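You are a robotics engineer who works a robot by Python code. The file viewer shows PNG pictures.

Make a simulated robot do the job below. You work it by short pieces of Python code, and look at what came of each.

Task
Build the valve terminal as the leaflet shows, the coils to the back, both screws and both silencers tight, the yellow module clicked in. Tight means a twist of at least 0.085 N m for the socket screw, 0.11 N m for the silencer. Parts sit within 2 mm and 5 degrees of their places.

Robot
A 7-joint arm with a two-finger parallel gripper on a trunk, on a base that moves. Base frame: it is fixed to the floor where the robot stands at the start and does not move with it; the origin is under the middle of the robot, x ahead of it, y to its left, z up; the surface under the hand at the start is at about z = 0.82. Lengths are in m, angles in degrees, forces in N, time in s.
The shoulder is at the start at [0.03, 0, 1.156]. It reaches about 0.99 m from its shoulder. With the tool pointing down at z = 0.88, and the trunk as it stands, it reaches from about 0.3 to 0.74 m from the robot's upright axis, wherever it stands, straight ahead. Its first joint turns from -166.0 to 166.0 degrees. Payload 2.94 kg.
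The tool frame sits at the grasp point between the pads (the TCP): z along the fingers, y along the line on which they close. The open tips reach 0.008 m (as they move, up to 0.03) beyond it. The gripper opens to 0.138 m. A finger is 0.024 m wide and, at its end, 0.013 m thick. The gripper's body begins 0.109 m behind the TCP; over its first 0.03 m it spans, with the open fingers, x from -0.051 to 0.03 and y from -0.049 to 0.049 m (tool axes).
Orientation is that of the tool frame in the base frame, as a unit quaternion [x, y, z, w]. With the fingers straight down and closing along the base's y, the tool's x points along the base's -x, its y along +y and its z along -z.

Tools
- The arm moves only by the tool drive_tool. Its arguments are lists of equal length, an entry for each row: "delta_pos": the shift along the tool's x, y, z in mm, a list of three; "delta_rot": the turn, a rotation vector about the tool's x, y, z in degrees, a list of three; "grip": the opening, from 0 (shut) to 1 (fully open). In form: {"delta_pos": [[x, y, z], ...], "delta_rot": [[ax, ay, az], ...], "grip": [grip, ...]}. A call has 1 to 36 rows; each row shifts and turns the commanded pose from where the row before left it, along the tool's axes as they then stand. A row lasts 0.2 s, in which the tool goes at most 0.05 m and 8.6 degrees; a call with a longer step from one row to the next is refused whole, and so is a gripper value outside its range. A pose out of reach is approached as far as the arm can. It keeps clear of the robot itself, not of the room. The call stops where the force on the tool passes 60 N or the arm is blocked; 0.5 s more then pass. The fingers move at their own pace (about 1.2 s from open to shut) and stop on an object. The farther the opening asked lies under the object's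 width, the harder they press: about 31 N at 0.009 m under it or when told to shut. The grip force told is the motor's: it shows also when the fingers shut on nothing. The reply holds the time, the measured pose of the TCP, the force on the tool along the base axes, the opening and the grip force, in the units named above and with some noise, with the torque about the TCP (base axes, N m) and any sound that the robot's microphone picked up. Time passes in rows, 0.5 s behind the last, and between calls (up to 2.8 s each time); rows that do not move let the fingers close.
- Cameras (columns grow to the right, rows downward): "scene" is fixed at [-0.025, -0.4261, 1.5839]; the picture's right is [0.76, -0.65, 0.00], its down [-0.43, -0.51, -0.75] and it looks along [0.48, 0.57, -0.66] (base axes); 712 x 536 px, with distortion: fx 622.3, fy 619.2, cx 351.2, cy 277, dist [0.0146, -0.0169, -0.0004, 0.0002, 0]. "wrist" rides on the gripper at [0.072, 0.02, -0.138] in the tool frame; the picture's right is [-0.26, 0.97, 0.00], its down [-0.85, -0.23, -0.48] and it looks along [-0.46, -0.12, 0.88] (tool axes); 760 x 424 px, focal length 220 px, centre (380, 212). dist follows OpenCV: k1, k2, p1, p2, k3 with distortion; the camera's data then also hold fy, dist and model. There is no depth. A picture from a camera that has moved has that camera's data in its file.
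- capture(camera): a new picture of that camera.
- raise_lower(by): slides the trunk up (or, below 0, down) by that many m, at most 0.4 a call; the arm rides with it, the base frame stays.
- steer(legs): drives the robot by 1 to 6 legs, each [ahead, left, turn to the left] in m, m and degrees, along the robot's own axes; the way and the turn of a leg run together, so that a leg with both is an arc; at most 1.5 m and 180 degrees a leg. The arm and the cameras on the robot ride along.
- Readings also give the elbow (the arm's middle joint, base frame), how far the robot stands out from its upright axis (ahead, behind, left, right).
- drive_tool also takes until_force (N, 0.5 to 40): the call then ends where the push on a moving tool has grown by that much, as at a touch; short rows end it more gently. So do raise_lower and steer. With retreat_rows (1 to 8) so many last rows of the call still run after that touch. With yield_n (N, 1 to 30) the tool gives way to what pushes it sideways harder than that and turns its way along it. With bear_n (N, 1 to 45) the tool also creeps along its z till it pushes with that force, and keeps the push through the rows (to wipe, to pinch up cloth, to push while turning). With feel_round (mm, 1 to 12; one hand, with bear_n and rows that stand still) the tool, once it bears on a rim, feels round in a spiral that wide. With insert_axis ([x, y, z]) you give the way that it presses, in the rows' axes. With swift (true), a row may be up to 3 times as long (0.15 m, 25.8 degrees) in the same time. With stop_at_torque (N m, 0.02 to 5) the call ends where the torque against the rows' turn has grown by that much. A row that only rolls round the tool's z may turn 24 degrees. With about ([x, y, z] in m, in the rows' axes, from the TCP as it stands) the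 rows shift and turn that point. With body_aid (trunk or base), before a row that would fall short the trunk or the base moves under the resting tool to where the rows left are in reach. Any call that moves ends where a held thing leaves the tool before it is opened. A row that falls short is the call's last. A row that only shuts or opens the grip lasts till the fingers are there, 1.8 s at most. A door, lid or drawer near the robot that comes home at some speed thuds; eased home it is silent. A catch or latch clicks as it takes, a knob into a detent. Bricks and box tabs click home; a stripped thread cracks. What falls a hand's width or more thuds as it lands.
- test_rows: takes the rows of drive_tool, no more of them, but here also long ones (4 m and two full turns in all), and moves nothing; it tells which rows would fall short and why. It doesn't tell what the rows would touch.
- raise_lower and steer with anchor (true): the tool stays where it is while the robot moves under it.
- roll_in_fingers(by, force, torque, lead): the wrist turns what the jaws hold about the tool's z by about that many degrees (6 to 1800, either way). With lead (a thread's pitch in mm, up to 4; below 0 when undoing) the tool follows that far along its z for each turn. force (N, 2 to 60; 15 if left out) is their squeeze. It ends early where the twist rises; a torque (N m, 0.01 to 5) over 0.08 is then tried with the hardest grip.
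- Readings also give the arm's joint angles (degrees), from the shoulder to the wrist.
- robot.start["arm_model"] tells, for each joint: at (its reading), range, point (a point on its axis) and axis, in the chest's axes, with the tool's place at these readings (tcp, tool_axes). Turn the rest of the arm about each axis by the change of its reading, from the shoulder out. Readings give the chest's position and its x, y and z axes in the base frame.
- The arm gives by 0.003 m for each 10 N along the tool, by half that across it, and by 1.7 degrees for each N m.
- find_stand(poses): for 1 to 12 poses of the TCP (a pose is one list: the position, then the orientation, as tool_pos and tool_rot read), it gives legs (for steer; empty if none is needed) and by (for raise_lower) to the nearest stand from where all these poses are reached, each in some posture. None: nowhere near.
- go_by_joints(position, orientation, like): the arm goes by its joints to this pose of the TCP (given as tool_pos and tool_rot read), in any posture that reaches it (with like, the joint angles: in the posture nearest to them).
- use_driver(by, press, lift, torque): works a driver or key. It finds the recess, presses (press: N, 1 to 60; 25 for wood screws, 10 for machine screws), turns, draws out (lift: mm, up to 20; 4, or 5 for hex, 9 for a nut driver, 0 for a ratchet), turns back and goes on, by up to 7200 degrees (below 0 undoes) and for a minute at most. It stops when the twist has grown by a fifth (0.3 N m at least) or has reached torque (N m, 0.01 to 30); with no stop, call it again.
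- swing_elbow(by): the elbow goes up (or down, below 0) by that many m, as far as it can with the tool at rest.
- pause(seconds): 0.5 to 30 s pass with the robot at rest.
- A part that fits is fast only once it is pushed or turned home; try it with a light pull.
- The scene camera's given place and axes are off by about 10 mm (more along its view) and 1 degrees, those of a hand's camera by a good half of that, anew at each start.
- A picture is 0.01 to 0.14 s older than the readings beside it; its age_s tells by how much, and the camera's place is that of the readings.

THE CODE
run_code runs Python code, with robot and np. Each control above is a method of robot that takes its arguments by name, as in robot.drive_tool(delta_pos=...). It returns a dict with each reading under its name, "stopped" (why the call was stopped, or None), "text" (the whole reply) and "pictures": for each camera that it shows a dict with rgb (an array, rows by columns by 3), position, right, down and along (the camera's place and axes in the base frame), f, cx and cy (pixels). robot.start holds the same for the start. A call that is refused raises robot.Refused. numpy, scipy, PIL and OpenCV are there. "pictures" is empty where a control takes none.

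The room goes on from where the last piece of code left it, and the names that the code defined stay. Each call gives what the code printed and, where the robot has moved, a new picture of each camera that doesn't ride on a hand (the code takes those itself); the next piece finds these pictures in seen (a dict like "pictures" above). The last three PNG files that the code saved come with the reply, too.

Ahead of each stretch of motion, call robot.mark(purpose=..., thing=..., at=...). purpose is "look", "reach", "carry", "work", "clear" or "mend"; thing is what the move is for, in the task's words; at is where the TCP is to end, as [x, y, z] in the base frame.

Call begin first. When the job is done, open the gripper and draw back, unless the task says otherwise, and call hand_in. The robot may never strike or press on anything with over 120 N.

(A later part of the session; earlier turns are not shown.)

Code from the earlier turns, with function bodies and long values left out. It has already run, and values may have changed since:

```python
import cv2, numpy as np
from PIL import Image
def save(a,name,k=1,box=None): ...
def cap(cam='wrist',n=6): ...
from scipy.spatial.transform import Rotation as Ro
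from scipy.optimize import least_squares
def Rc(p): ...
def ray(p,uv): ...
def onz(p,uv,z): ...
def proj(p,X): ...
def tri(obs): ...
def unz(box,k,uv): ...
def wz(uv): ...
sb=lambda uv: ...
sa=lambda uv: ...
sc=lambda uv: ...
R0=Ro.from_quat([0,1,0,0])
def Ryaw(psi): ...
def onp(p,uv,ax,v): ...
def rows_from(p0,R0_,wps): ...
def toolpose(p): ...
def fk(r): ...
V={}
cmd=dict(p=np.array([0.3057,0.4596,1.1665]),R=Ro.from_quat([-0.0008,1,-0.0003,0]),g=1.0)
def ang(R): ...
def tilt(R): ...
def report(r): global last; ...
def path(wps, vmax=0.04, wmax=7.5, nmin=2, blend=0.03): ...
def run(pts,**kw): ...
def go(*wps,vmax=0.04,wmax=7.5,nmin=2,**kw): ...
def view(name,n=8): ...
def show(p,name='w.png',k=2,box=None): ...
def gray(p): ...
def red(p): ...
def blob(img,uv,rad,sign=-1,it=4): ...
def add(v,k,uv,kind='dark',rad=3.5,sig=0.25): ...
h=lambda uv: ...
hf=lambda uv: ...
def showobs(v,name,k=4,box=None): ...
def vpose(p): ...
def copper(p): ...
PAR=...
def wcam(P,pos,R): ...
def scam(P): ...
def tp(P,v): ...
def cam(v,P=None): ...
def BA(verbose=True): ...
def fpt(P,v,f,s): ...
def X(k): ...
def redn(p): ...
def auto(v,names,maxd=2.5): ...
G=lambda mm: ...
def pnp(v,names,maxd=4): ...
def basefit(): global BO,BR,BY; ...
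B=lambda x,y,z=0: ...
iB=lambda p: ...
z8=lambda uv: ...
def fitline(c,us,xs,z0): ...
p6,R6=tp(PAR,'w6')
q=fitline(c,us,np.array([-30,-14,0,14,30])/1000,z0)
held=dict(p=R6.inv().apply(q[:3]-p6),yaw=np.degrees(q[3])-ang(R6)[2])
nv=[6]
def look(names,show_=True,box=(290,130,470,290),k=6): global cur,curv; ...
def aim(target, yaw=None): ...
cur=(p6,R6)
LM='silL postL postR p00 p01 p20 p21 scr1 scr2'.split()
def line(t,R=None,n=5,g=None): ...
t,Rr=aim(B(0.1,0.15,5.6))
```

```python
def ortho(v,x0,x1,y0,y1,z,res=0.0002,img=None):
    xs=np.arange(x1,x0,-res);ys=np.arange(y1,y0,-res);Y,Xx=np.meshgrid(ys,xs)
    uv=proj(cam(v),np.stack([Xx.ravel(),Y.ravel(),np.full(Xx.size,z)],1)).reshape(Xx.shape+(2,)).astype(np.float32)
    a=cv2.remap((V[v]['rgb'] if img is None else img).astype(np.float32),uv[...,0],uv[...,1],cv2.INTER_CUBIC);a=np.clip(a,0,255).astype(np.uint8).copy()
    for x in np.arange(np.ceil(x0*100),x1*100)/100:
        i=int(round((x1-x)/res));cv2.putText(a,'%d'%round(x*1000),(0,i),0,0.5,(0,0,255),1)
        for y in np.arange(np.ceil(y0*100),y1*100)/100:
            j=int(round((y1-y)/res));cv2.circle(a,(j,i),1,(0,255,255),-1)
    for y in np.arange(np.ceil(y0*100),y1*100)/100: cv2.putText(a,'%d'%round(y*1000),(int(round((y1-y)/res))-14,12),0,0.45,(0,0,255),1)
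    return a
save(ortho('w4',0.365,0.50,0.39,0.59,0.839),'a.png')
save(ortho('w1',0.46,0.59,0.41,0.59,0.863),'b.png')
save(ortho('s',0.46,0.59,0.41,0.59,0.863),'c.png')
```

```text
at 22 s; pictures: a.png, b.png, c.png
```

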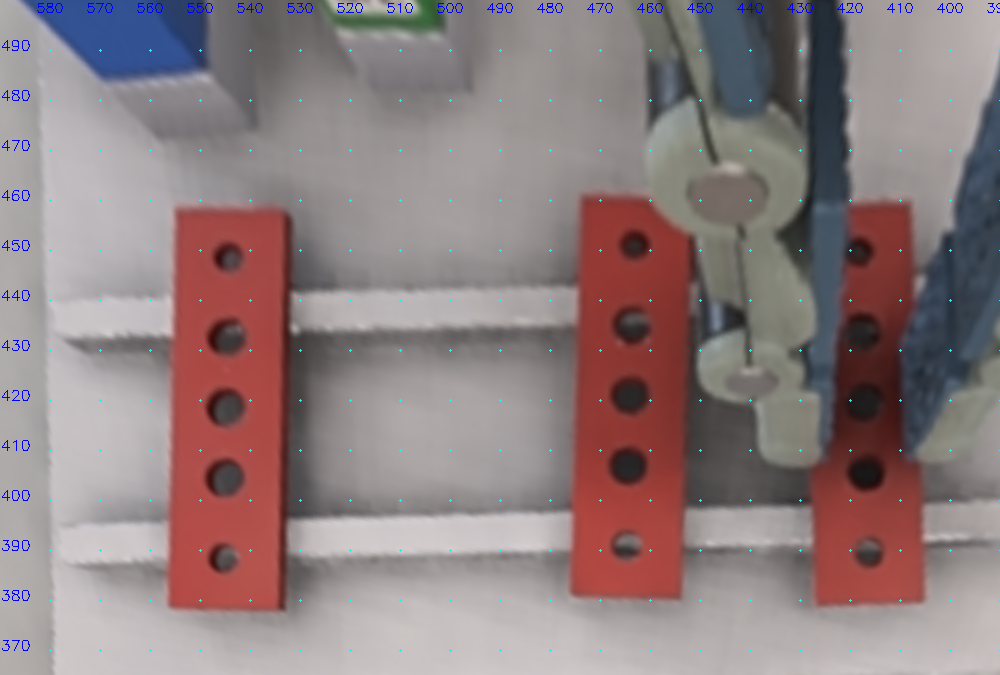

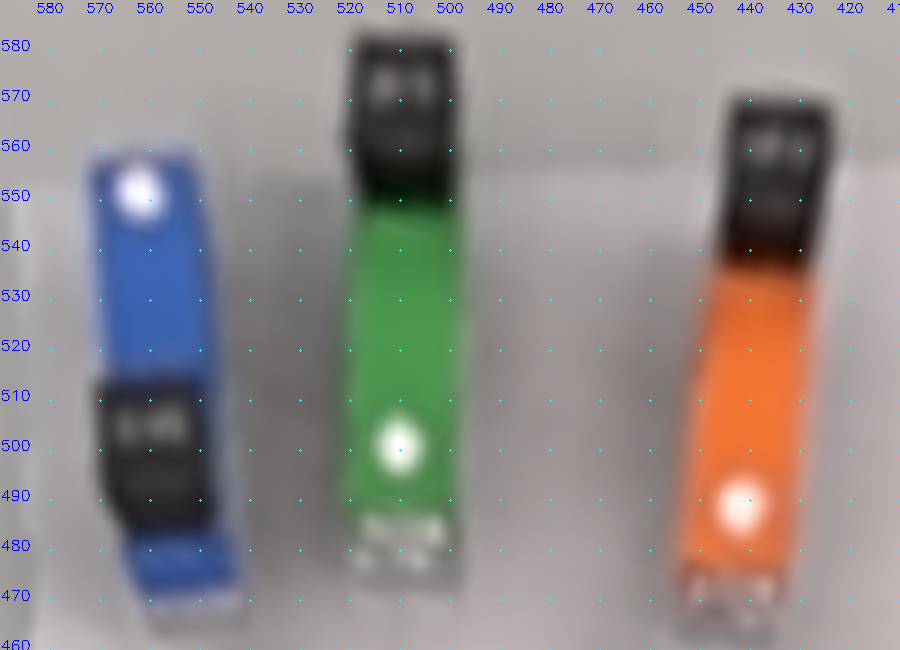

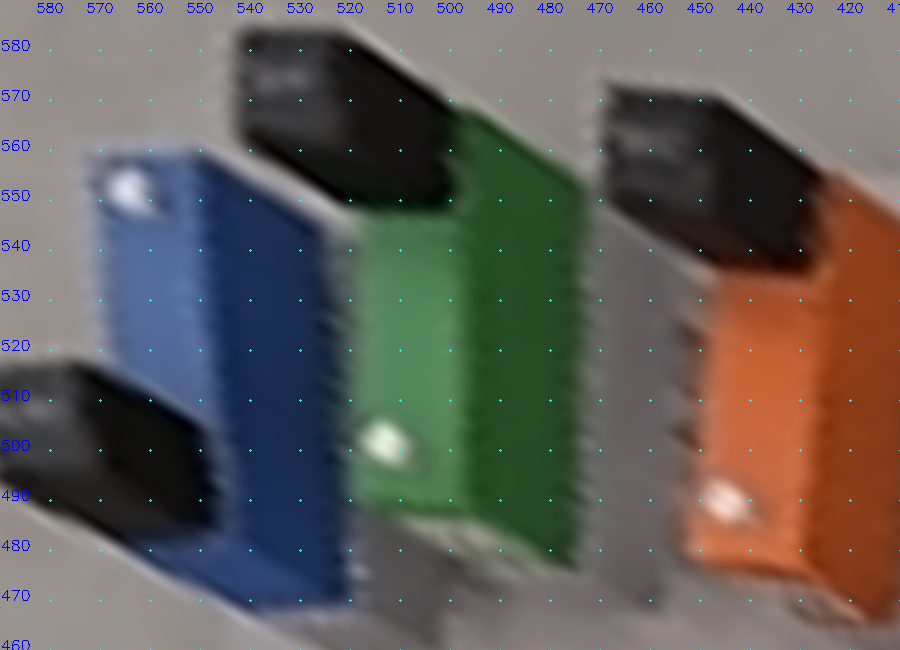

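```python
def onpath(p0,R0_,pts,m):
    P=[p0]+[np.array(x[0],float) for x in pts];Rs=[R0_]+[x[1] for x in pts];best=None
    for i in range(len(pts)):
        d=P[i+1]-P[i];u=np.clip((m-P[i])@d/(d@d+1e-12),0,1);q=P[i]+u*d;e=np.linalg.norm(q-m)
        if best is None or e<best[0]: best=(e,q,Rs[i]*Ro.from_rotvec((Rs[i].inv()*Rs[i+1]).as_rotvec()*u))
    return best[1],best[2]
def run(pts,**kw):
    r=robot.drive_tool(**rows_from(cmd['p'],cmd['R'],pts),**kw)
    m=(fk(r)[0]-[0.0008,0,0.0002]+np.array(r['tool_pos']))/2
    if r['stopped'] is None and not ('bear_n' in kw or 'yield_n' in kw):
        cmd.update(p=np.array(pts[-1][0],float),R=pts[-1][1],g=pts[-1][2])
    elif r['stopped'] and "row's line" in r['stopped']:
        q,Q=onpath(cmd['p'],cmd['R'],pts,m);cmd.update(p=q,R=Q,g=pts[-1][2])
    else: cmd.update(p=m,R=Ro.concatenate([Ro.from_quat(r['tool_rot']),fk(r)[1]]).mean(),g=pts[-1][2])
    report(r);return r
cmd['p']=np.array([t[0],t[1],0.8793]);cmd['R']=Rr
def gas(k):
    d=X(k+'b')-X(k+'f');yaw=np.degrees(np.arctan2(d[1],d[0]));return (X(k+'b')+X(k+'f')+X(k+'m'))/3,yaw,d/np.linalg.norm(d)
gc,gy,gd=gas('g1');print(gc,gy)
gp=gc+gd*0.0365+[0,0,0.0228]
p=cmd['p'].copy()
robot.mark(purpose='clear',thing='first gasket',at=(p+[0,0,0.03]).tolist())
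r=run([(p+[0,0,0.0003],cmd['R'],G(26)),(p+[0,0,0.0006],cmd['R'],G(32)),(p+[0,0,0.008],cmd['R'],G(32)),(p+[0,0,0.03],cmd['R'],G(32))])
held=dict(p=np.zeros(3),yaw=0)
look(LM);save(V[curv]['rgb'],'a.png',6,(290,130,470,290))
robot.mark(purpose='reach',thing='second gasket',at=gp.tolist())
Rg=Ryaw(gy)
r=go((p+[0,0.02,0.065],cmd['R'],G(32)),([0.45,0.29,0.95],Rg,G(32)),(gp+[-0.006,-0.04,0.065],Rg,G(32)),(gp+[-0.002,-0.003,0.035],Rg,G(32)),(gp+[0.001,0,0.012],Rg,G(32)),vmax=0.035)
TL='g1f g1m g1b g2f g2m g2b gbtn bbtn silL postL p00 p20 p21'.split()
look(TL)
```

```text
[0.4203 0.4637 0.8401] -1.5128598247445726
t 23.9 stop: None | cmd [0.4519 0.1526 0.9093] read [0.4511 0.1529 0.9077] fk [0.4527 0.1525 0.909 ]
   yaw cmd/read/fk 1.54 1.26 1.21 tilt [0.34 0.  ] F [1.0, -0.5, -0.7] M [0.04, 0.01, 0.01] open 0.0321 gf 0.0 j [12.7, 29.2, 14.5, 118.7, -12.9, 33.2, 9.7] chest [0.0009, 0.1547, 1.1562]
    {"joints allow a turn about the tool's z of": [230.0, -220.0]}
w10 cam-tool [0.4521 0.1505 0.9084] yaw 1.23 [ 0.27 -0.05]
pnp w10 8 of 9 rms 0.04 tool [0.451  0.1521 0.9084] yaw 1.29 [ 0.32 -0.03] d [-0.8  0.2  0.2 -0.4 -0.1  1.1]
  tool in base [-0.71  0.35 57.83] held [-0.71  0.35 57.83] held yaw -0.27 cmd-actual [0.9 0.6 0.9]
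t 26.7 stop: None | cmd [0.4578 0.4627 0.875 ] read [0.4583 0.4637 0.874 ] fk [0.4578 0.4647 0.8737]
   yaw cmd/read/fk -1.51 -1.60 -1.58 tilt [-0.   -0.23] F [-1.0, 0.3, 0.5] M [0.04, 0.0, 0.01] open 0.0321 gf 0.0 j [-24.9, 45.3, 15.0, 95.3, -16.2, 41.7, 49.5] chest [-0.0004, 0.1556, 1.1562]
    {"joints allow a turn about the tool's z of": [180.0, -250.0]}
w11 cam-tool [0.457  0.4644 0.8731] yaw -1.62 [-0.07 -0.22]
pnp w11 11 of 13 rms 0.18 tool [0.4574 0.4634 0.8732] yaw -1.53 [-0.03 -0.16] d [-0.3 -0.8 -0.4  0.7 -0.3  1.2]
  tool in base [ 14.13 311.36  22.6 ] held [ 14.13 311.36  22.6 ] held yaw -3.09 cmd-actual [ 0.4 -0.7  1.8]
at 27 s; pictures: scene, a.png, b.png
```

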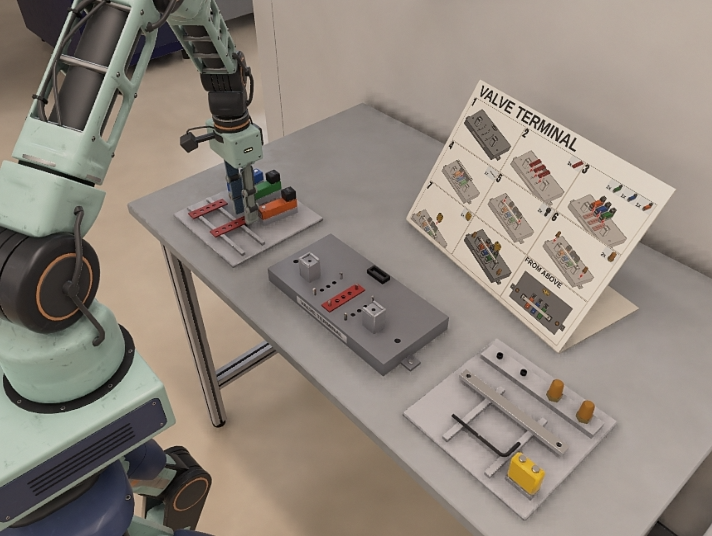

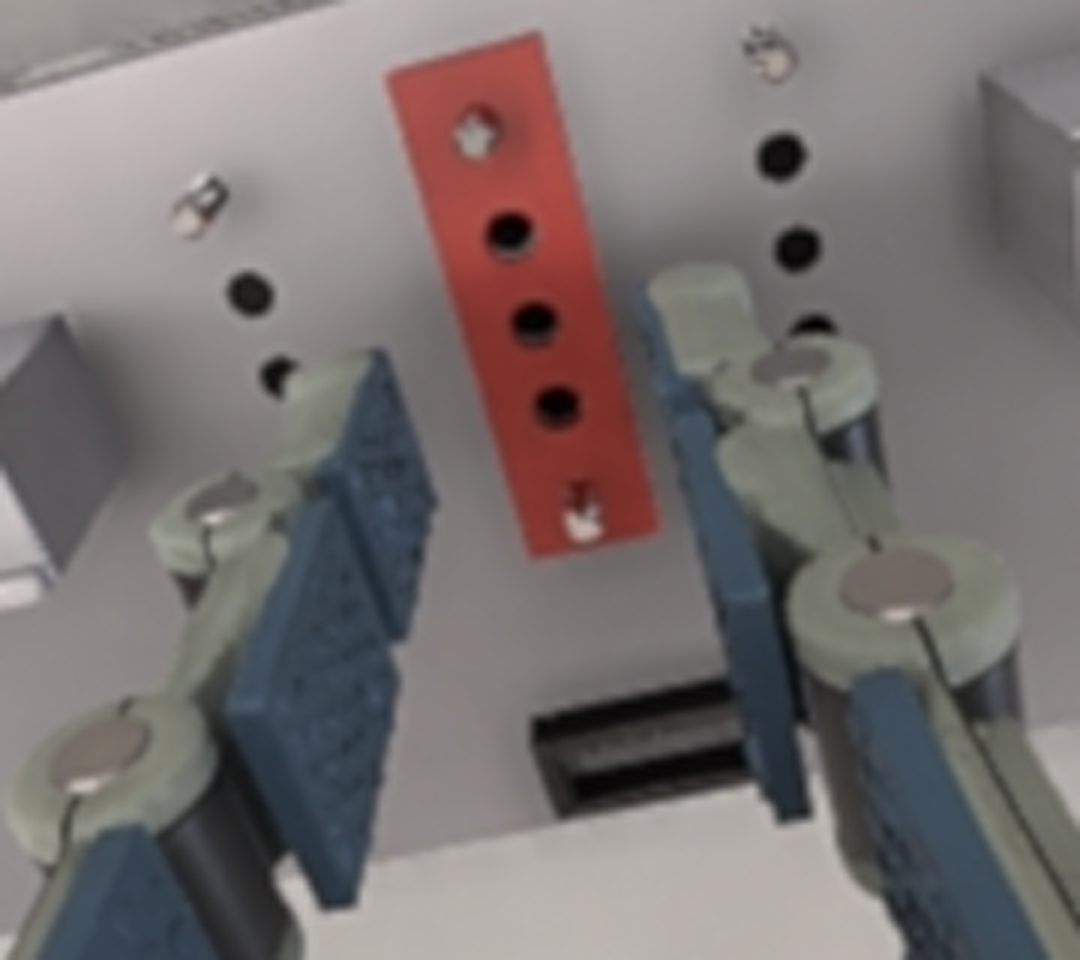

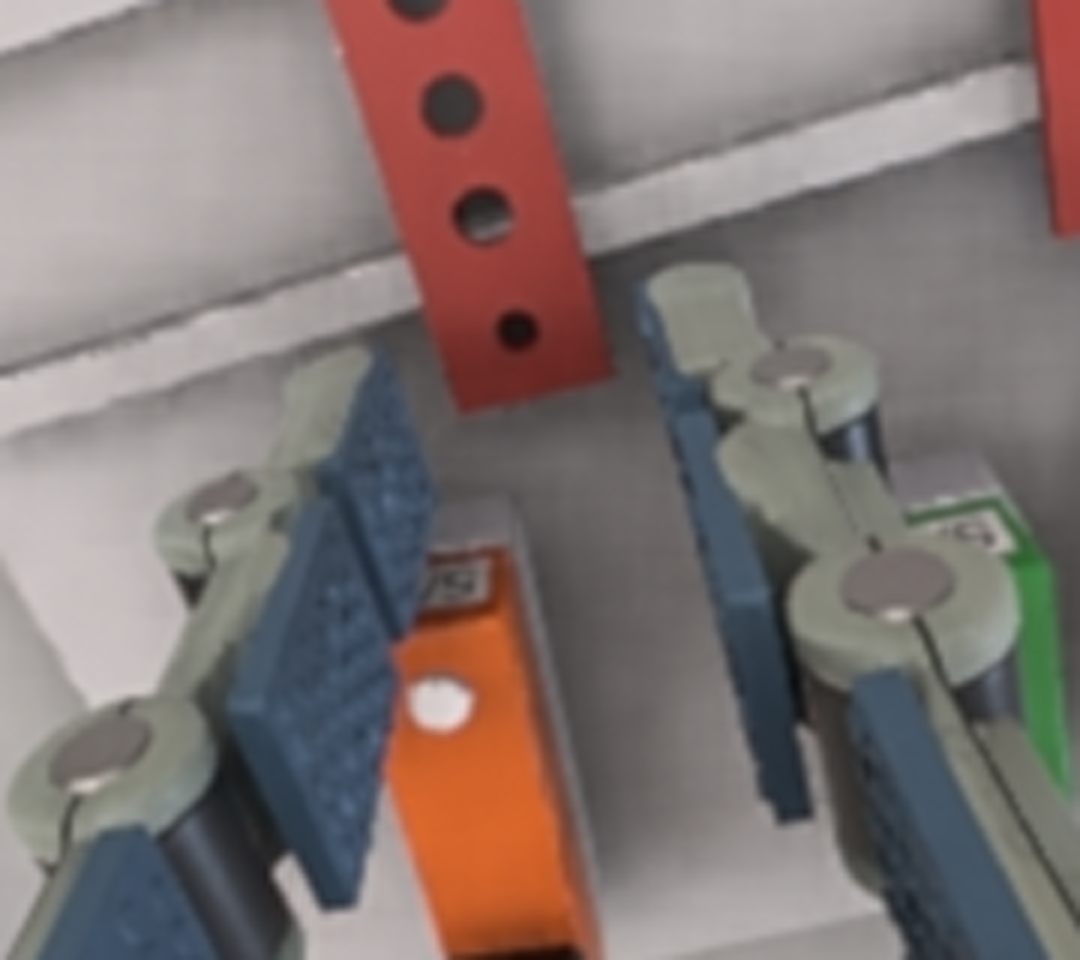

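```python
OFF=np.array([0.0009,0,0])
def grab(t,R,g0,g1,vmax=0.008):
    pts=path([(t,R,G(g0))],vmax=vmax)+[(t,R,G(g0))]+[(t,R,G(g1))]
    return run(pts)
def togasket(name,sy):
    t=cmd['p'].copy();Rg=cmd['R'];g=cmd['g'];Rb=Ryaw(BY+0.1)
    tt=B(36.5,sy,22.8+21)+OFF
    robot.mark(purpose='carry',thing=name,at=(B(36.5,sy,29)).tolist())
    pts=path([(t+[-0.001,0,0.035],Rg,g),(t+[-0.002,-0.02,0.075],Rg,g),([0.47,0.30,0.955],Rb,g),(tt+[-0.002,0.025,0.05],Rb,g),(tt+[0,0.003,0.03],Rb,g),(tt,Rb,g)],vmax=0.035)
    return run(pts+[pts[-1]])
r=grab(gp+OFF+[0,-0.0003,0],Rg,30,13)
if r['gripper_force']>5 and r['opening']>0.019:
    togasket('second gasket',-40)
    LM='silL silR postL postR p00 p01 p02 scr1 scr2'.split()
    look(LM,box=(290,80,470,240),k=8)
```

```text
t 28.4 stop: None | cmd [0.4577 0.4624 0.863 ] read [0.4574 0.461  0.864 ] fk [0.4581 0.4616 0.8641]
   yaw cmd/read/fk -1.51 -1.38 -1.49 tilt [-0.   -0.34] F [0.6, -3.7, 6.4] M [-0.17, 0.08, 0.03] open 0.022 gf 24.7 j [-25.2, 46.1, 14.5, 95.4, -16.5, 40.9, 49.6] chest [-0.0001, 0.1543, 1.1544]
    {'mean force': [-0.54, -2.27, 6.43], "joints allow a turn about the tool's z of": [180.0, -250.0]}
t 31.8 stop: None | cmd [0.4902 0.1127 0.8944] read [0.4909 0.1126 0.8942] fk [0.4901 0.1134 0.8948]
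   yaw cmd/read/fk 1.66 1.26 1.37 tilt [ 0.   -0.11] F [0.0, 0.1, -1.0] M [0.02, 0.04, 0.01] open 0.022 gf 25.0 j [16.3, 35.5, 13.7, 110.1, -13.7, 36.0, 4.8] chest [-0.0005, 0.1554, 1.1569]
    {"joints allow a turn about the tool's z of": [230.0, -220.0]}
w12 cam-tool [0.4906 0.1127 0.8953] yaw 1.44 [ 0.1  -0.07]
pnp w12 8 of 9 rms 0.07 tool [0.4907 0.1124 0.8945] yaw 1.39 [ 0.03 -0.1 ] d [ 0.  -0.5 -0.2 -0.1 -0.3  0.7]
  tool in base [ 37.85 -40.4   43.9 ] held [ 37.85 -40.4   43.9 ] held yaw -0.17 cmd-actual [-0.5  0.4 -0.1]
at 32 s; pictures: scene, b.png
```

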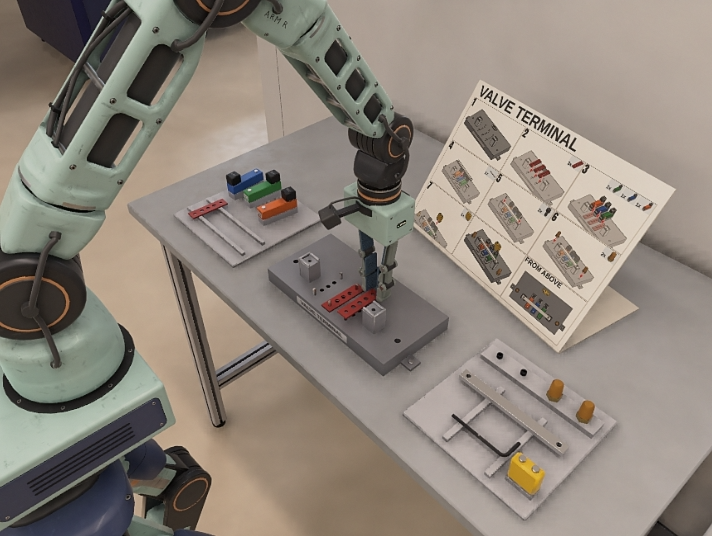

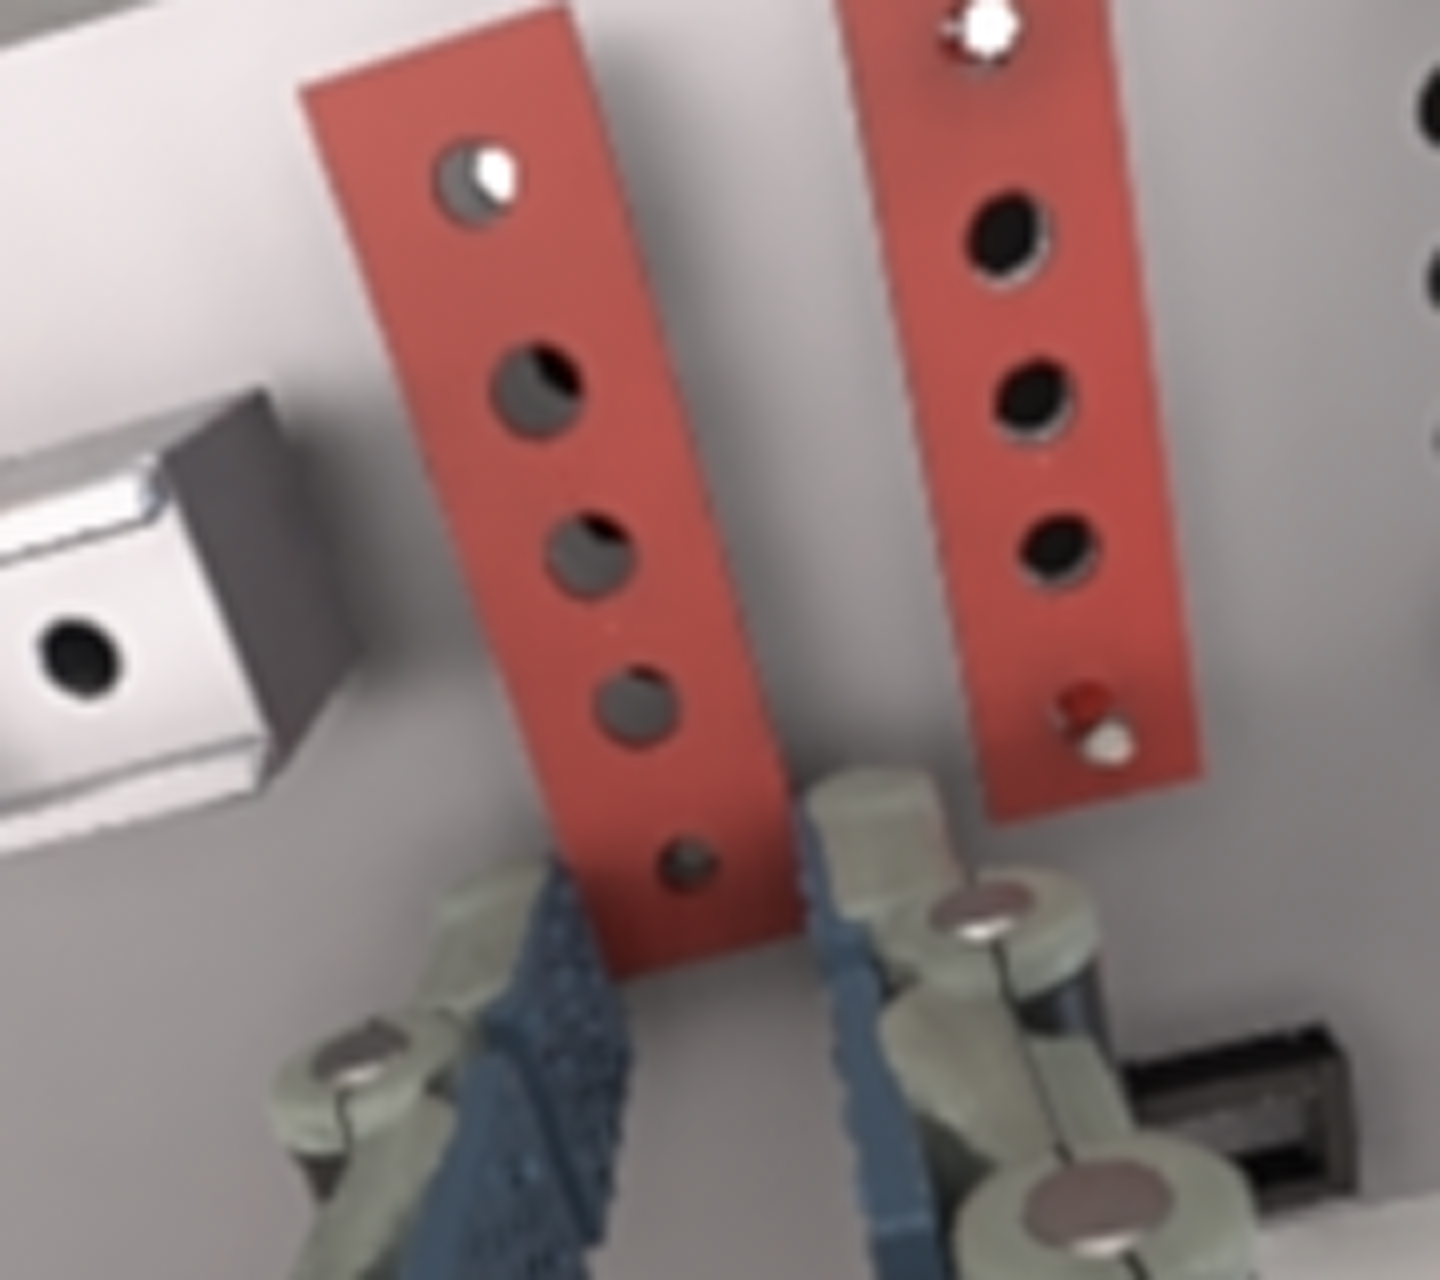

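```python
def samp(img,uv): 
    uv=np.asarray(uv,np.float32);return cv2.remap(img.astype(np.float32),uv[...,0],uv[...,1],cv2.INTER_CUBIC)
def edgepts(img,c,A,Bp,n=12,w=3.0,sign=0):
    # returns model params s and measured image points on strongest edge
    s=np.linspace(0,1,n);P=A+np.outer(s,Bp-A);u=proj(c,P);d=u[-1]-u[0];nr=np.array([-d[1],d[0]])/np.linalg.norm(d)
    o=np.arange(-w-1,w+1.01,0.1);a=samp(img,u[:,None,:]+o[None,:,None]*nr)
    g=a[:,10:]-a[:,:-10];oo=(o[10:]+o[:-10])/2
    g=np.linalg.norm(g,axis=2) if g.ndim==3 else np.abs(g)
    out=[]
    for gi in g:
        j=gi.argmax();m=np.abs(oo-oo[j])<1.3;ww=np.clip(gi-0.5*gi[j],0,None)*m;out.append((ww*oo).sum()/(ww.sum()+1e-9))
    return s,u+np.outer(out,nr),nr
def fitmodel(p0,Rm,edges,pts=(),prior=(0.003,0.003,0.003,0.03,0.03,0.03),ws=(4,2,1.5),draw=None):
    # edges: (img,cam,A,B[,sig]) in model frame ; pts: (cam,P,uv,sig)
    q=np.zeros(6);T=lambda q,P:p0+q[:3]+(Ro.from_rotvec(q[3:])*Rm).apply(P)
    for w in ws:
        M=[]
        for e in edges:
            img,c,A,Bp=e[:4];A=np.array(A)/1000;Bp=np.array(Bp)/1000
            s,u,nr=edgepts(img,c,T(q,A),T(q,Bp),w=w);M.append((c,A+np.outer(s,Bp-A),u,nr,e[4] if len(e)>4 else 0.5))
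        def rs(q): return [((proj(c,T(q,P))-u)@nr)/sg for c,P,u,nr,sg in M]+[(proj(c,T(q,np.array(P)/1000))[0]-uv)/sg for c,P,uv,sg in pts]
        def res(q):
            a=np.concatenate(rs(q));return np.r_[a/(1+(a/2)**2)**0.3,q/np.array(prior)]
        q=least_squares(res,q,x_scale=0.001).x
    print('edge res',[round(float(np.median(a)*m[4]),2) for a,m in zip(rs(q),M)],'pts',[(a*p[3]).round(1).tolist() for a,p in zip(rs(q)[len(M):],pts)])
    return p0+q[:3],Ro.from_rotvec(q[3:])*Rm
def fitgasket(dx=0.0365):
    v=curv;c=cam(v);im=red(V[v]);p,R=cur
    p0=p+R.apply([dx,0,0.0228]);Rm=R*R0.inv()
    ed=[(im,c,(-37,11,0),(20,11,0)),(im,c,(-37,-11,0.5),(20,-11,0.5)),(im,c,(-40,-8,0.5),(-40,8,0.5)),(im,c,(40,-7,0.5),(40,7,0.5))]
    p1,R1=fitmodel(p0,Rm,ed,prior=(.003,.001,.001,.005,.03,.03),ws=(6,3))
    pts=[(c,(x,0,0),blob(im,proj(c,p1+R1.apply([x/1000,0,0]))[0],7.5),0.15) for x in (-30,-14,0,14,30)]
    p1,R1=fitmodel(p1,R1,ed,pts,prior=(.003,.001,.001,.005,.03,.03),ws=(2,))
    print('gasket holes',iB(p1+R1.apply([-.03,0,0])),iB(p1+R1.apply([.03,0,0])),'ypr',R1.as_euler('ZYX',degrees=True),'in tool',R.inv().apply(p1-p))
    held.update(p=R.inv().apply(p1-p),yaw=R1.as_euler('ZYX',degrees=True)[0]-ang(R)[2]);return p1,R1
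p1,R1=fitgasket()
Sx=cap('scene',8)
def overlay(p,c,segs,name,box,k=8):
    a=cv2.resize(np.clip(p['rgb'][box[1]:box[3],box[0]:box[2]],0,255).astype(np.uint8),None,fx=k,fy=k,interpolation=cv2.INTER_CUBIC)
    for s in segs:
        u=((proj(c,np.array(s))-box[:2]+.5)*k-.5).round().astype(np.int32)
        if len(u)==1: cv2.circle(a,tuple(int(x) for x in u[0]),2,(0,255,255),-1)
        else: cv2.polylines(a,[u],False,(0,255,255),1)
    Image.fromarray(a).save(name)
def rect(p,R,x0,x1,y0,y1,z): return p+R.apply(np.array([[x0,y0,z],[x1,y0,z],[x1,y1,z],[x0,y1,z],[x0,y0,z]])/1000)
overlay(Sx,cam('s'),[rect(p1,R1,-40,40,-11,11,0),rect(BO,BR,-40,40,-11,11,1)],'a.png',(300,260,400,340),10)
```

```text
edge res [-0.1, 0.06, -0.04, 0.06] pts []
edge res [0.07, 0.15, -0.1, 0.14] pts [[-0.0, 0.3], [0.4, 0.0], [0.1, -0.1], [0.0, -0.0], [-0.2, -0.2]]
gasket holes [-29.63 -41.78  18.72] [ 30.36 -40.92  17.59] ypr [ 2.3775  1.0788 -0.0267] in tool [ 0.0375 -0.001   0.0257]
at 32 s; pictures: a.png
```

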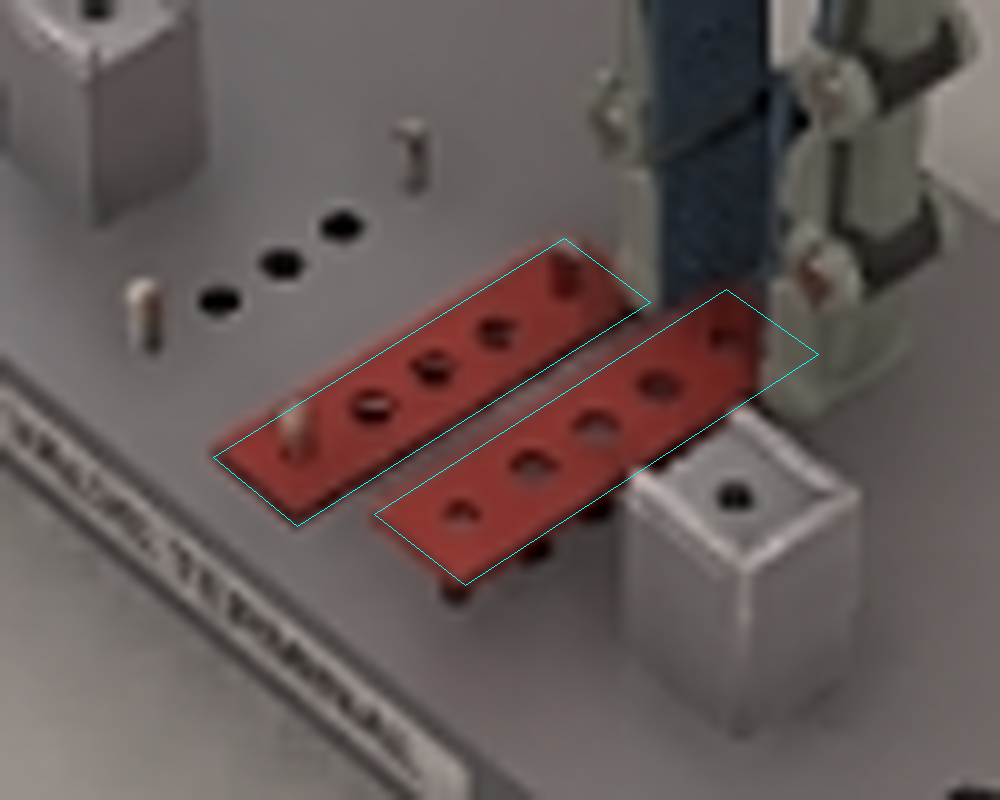

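```python
t,Rr=aim(B(0.1,-40.1,14.8),BY)
r=run(line(t,Rr,2)+[(t,Rr,cmd['g'])])
look(LM,box=(290,80,470,240),k=6)
```

```text
t 32.5 stop: None | cmd [0.4899 0.1134 0.891 ] read [0.491  0.1138 0.8922] fk [0.49   0.1147 0.8922]
   yaw cmd/read/fk 0.84 0.92 0.85 tilt [ 0.12 -0.11] F [0.1, -0.3, 0.2] M [0.0, -0.03, 0.04] open 0.022 gf 25.0 j [15.9, 35.7, 13.4, 110.3, -13.7, 35.4, 5.5] chest [-0.0006, 0.1554, 1.1569]
    {"joints allow a turn about the tool's z of": [230.0, -220.0]}
w13 cam-tool [0.4902 0.1132 0.8919] yaw 0.83 [ 0.04 -0.03]
pnp w13 8 of 9 rms 0.08 tool [0.4899 0.1132 0.8912] yaw 0.87 [ 0.12 -0.12] d [-0.5 -0.6 -0.8 -0.5 -0.5  0.1]
  tool in base [ 37.14 -39.6   40.63] held [ -0.31 -40.22  14.84] held yaw 0.30 cmd-actual [-0.   0.3 -0.2]
at 32 s; pictures: scene, b.png
```

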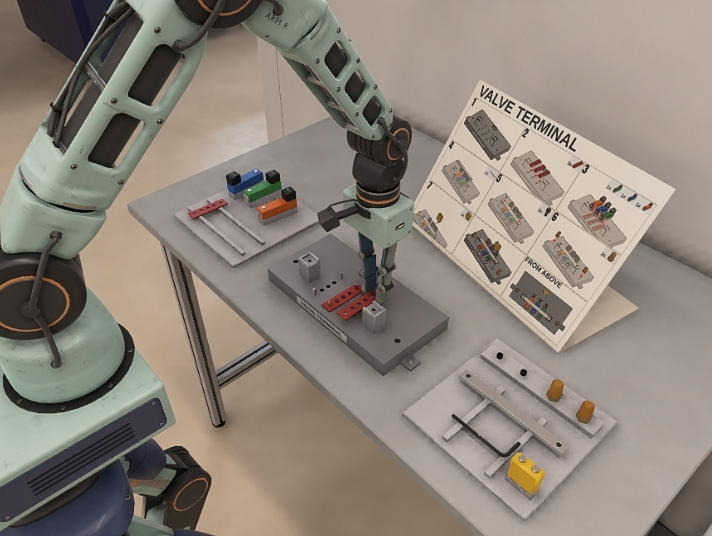

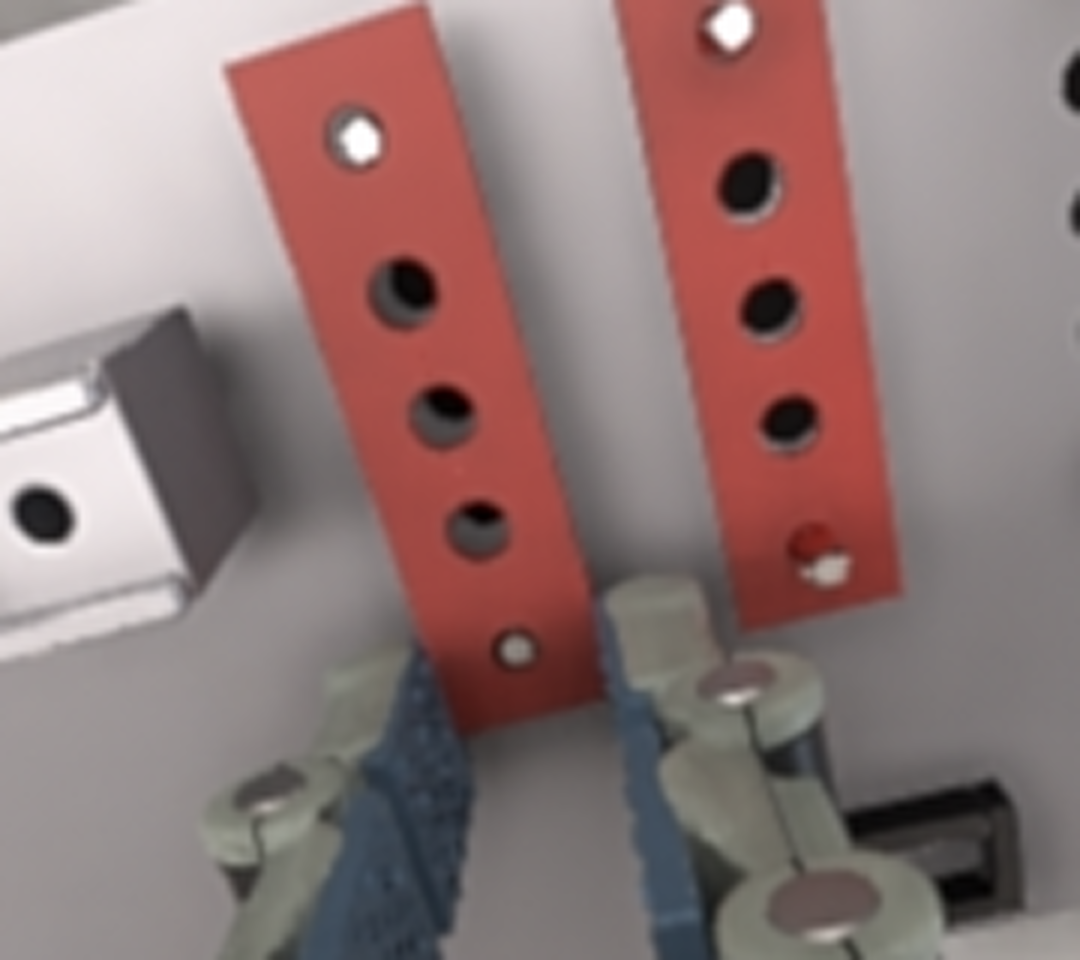

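```python
t,Rr=aim(B(-0.1,-40.1,3.5))
r=run(line(t,Rr,5),until_force=4)
look(LM,box=(290,80,470,240),k=6)
```

```text
t 33.9 stop: None | cmd [0.4901 0.1136 0.8797] read [0.4899 0.1132 0.8793] fk [0.49   0.1148 0.8803]
   yaw cmd/read/fk 0.84 0.92 0.97 tilt [ 0.12 -0.11] F [1.9, -2.0, 2.5] M [-0.03, -0.01, -0.01] open 0.022 gf 25.0 j [15.5, 37.1, 12.9, 110.4, -14.2, 33.8, 5.8] chest [-0.0006, 0.1554, 1.1569]
    {"joints allow a turn about the tool's z of": [230.0, -220.0]}
w14 cam-tool [0.4898 0.1125 0.8791] yaw 0.83 [ 0.12 -0.1 ]
pnp w14 8 of 9 rms 0.09 tool [0.4898 0.113  0.8792] yaw 0.88 [ 0.18 -0.13] d [-0.1 -0.2 -0.2 -0.4 -0.6 -0.5]
  tool in base [ 36.97 -39.73  28.59] held [ -0.46 -40.36   2.76] held yaw 0.30 cmd-actual [0.4 0.5 0.5]
at 34 s; pictures: scene, b.png
```

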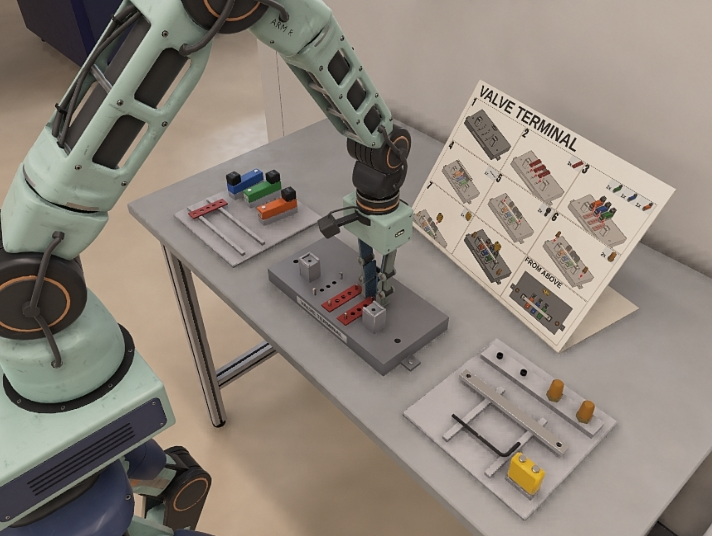

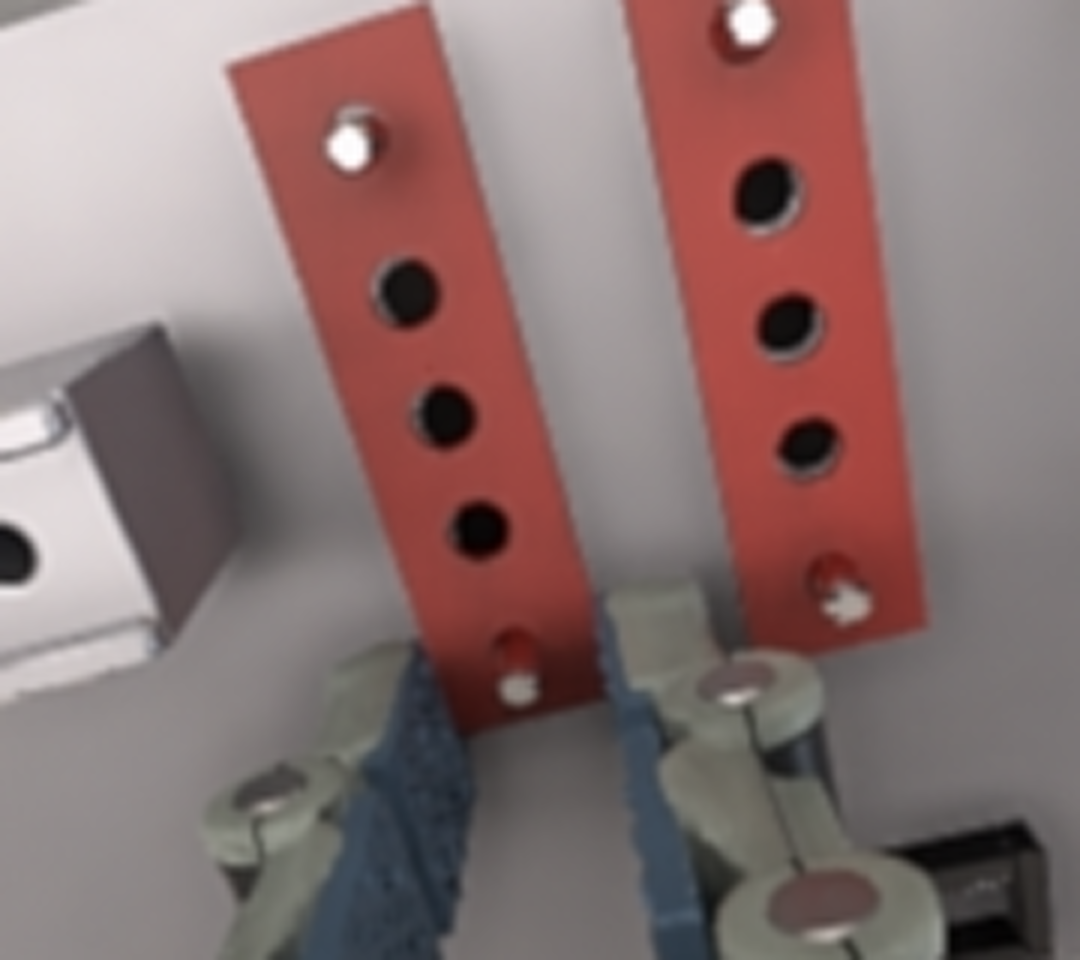

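```python
TIP=0.0287
gc,gy,gd=gas('g2');print(gc,gy)
gp=gc+gd*0.038+[0,0,0.0228];Rg=Ryaw(gy)
p=cmd['p'].copy();Rr=cmd['R']
robot.mark(purpose='clear',thing='second gasket',at=(p+[0,0,0.001]).tolist())
r=run([(p+[0,0,0.0005],Rr,G(27))])
robot.mark(purpose='reach',thing='third gasket',at=gp.tolist())
held=dict(p=np.zeros(3),yaw=0)
r=go((p+[0,0,0.035],Rr,G(27)),(p+[0,0.025,0.07],Rr,G(30)),([0.465,0.30,0.955],Rg,G(32)),(gp+[-0.006,-0.04,0.07],Rg,G(32)),(gp+[-0.002,-0.003,0.035],Rg,G(32)),(gp+[0.001,0,0.013],Rg,G(32)),vmax=0.038)
look('g2f g2m g2b gbtn obtn silL postL p00'.split())
```

```text
[0.4178 0.5438 0.8402] -0.8362103209879191
t 34.5 stop: None | cmd [0.4901 0.1136 0.8802] read [0.4892 0.1136 0.8808] fk [0.4884 0.1145 0.8801]
   yaw cmd/read/fk 0.84 0.92 0.88 tilt [-0.12  0.11] F [-0.7, 0.2, 0.6] M [-0.02, -0.01, 0.02] open 0.027 gf 0.0 j [15.7, 37.2, 13.0, 110.3, -14.0, 34.2, 5.6] chest [-0.0008, 0.1555, 1.1569]
    {"joints allow a turn about the tool's z of": [230.0, -220.0]}
t 38.1 stop: None | cmd [0.4568 0.5433 0.8759] read [0.4567 0.544  0.8744] fk [0.4566 0.5445 0.8756]
   yaw cmd/read/fk -0.84 -0.69 -0.73 tilt [-0.12 -0.34] F [0.1, 0.0, 0.4] M [-0.03, -0.02, -0.02] open 0.0301 gf 0.1 j [-32.5, 51.3, 15.2, 82.6, -16.2, 48.4, 53.9] chest [-0.0007, 0.1555, 1.1569]
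    {"joints allow a turn about the tool's z of": [160.0, -250.0]}
w15 cam-tool [0.4571 0.5422 0.8748] yaw -0.70 [-0.03 -0.25]
pnp w15 6 of 8 rms 0.20 tool [0.4559 0.5432 0.8744] yaw -0.59 [-0.07 -0.32] d [-0.9 -0.2 -0.4 -0.5  0.7  2. ]
  tool in base [ 14.84 391.21  23.79] held [ 14.84 391.21  23.79] held yaw -2.15 cmd-actual [0.9 0.1 1.5]
at 38 s; pictures: scene, b.png
```

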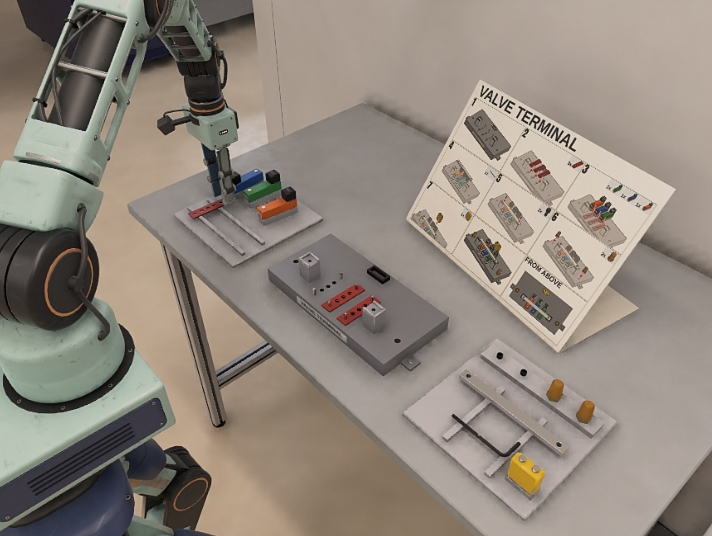

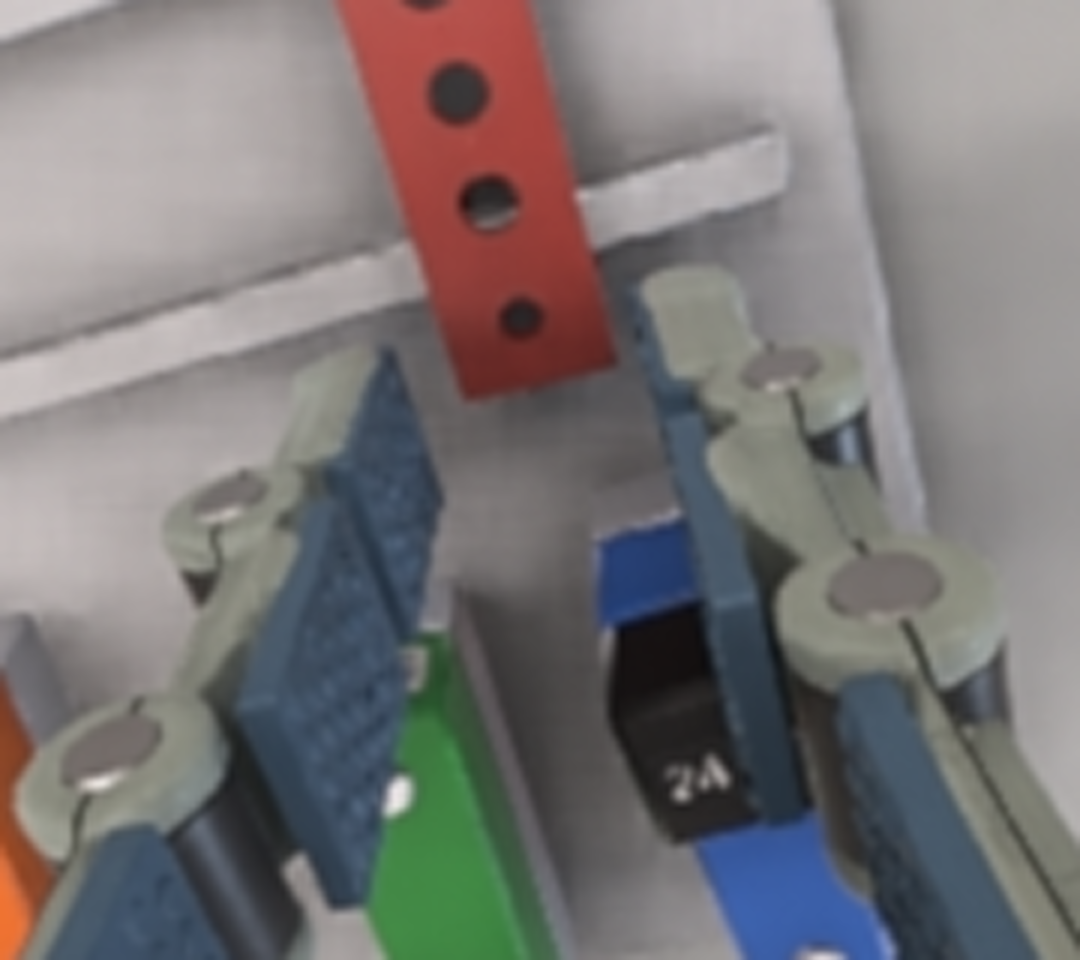

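```python
def grab(t,R,g0,g1,vmax=0.008):
    pts=path([(t,R,G(g0))],vmax=vmax)+[(t,R,G(g0))]*2+[(t,R,G(g1))]
    return run(pts)
r=grab(gp+[0.0005,0,0],Ryaw(gy-0.15),30,13)
if r['gripper_force']>5 and r['opening']>0.019:
    togasket('third gasket',40)
    LM='silL silR postL postR scr1 scr2 obtn'.split()
    look(LM,box=(290,80,470,240),k=6)
    fitgasket(0.038);show(V[curv])
```

```text
t 40.2 stop: None | cmd [0.4563 0.5433 0.8629] read [0.4563 0.543  0.8607] fk [0.4554 0.544  0.8621]
   yaw cmd/read/fk -0.99 -1.26 -1.18 tilt [ 0.11 -0.12] F [-0.1, 0.1, -0.8] M [0.01, 0.0, 0.0] open 0.0218 gf 27.2 j [-32.8, 52.4, 14.7, 83.0, -16.3, 46.7, 54.5] chest [-0.0007, 0.1554, 1.1569]
    {'mean force': [0.09, 0.12, -0.48], "joints allow a turn about the tool's z of": [160.0, -250.0]}
t 43.8 stop: None | cmd [0.488  0.1927 0.8944] read [0.4871 0.1919 0.8929] fk [0.4863 0.1922 0.8952]
   yaw cmd/read/fk 1.66 1.49 1.42 tilt [ 0.   -0.34] F [0.1, -1.0, 0.7] M [0.01, 0.01, -0.04] open 0.0218 gf 27.2 j [6.4, 35.0, 13.7, 111.0, -14.1, 35.6, 15.1] chest [-0.0008, 0.1554, 1.1567]
    {"joints allow a turn about the tool's z of": [220.0, -230.0]}
w16 cam-tool [0.4859 0.1903 0.894 ] yaw 1.38 [-0.07 -0.38]
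pnp w16 6 of 7 rms 0.09 tool [0.4862 0.191  0.894 ] yaw 1.49 [ 0.06 -0.31] d [-0.3 -0.3  0.2  0.7 -1.1  1. ]
  tool in base [35.51 38.31 43.43] held [35.51 38.31 43.43] held yaw -0.07 cmd-actual [1.8 1.7 0.4]
edge res [-0.0, 0.04, 0.0, 0.02] pts []
edge res [0.11, 0.17, -0.05, 0.18] pts [[0.0, 0.1], [0.3, 0.1], [0.2, -0.1], [0.1, -0.2], [-0.1, -0.3]]
gasket holes [-32.25  38.39  20.63] [27.74 37.75 20.8 ] ypr [ 0.947  -0.1626 -0.2964] in tool [ 0.0378 -0.0002  0.0227]
at 44 s; pictures: scene, b.png, w.png
```

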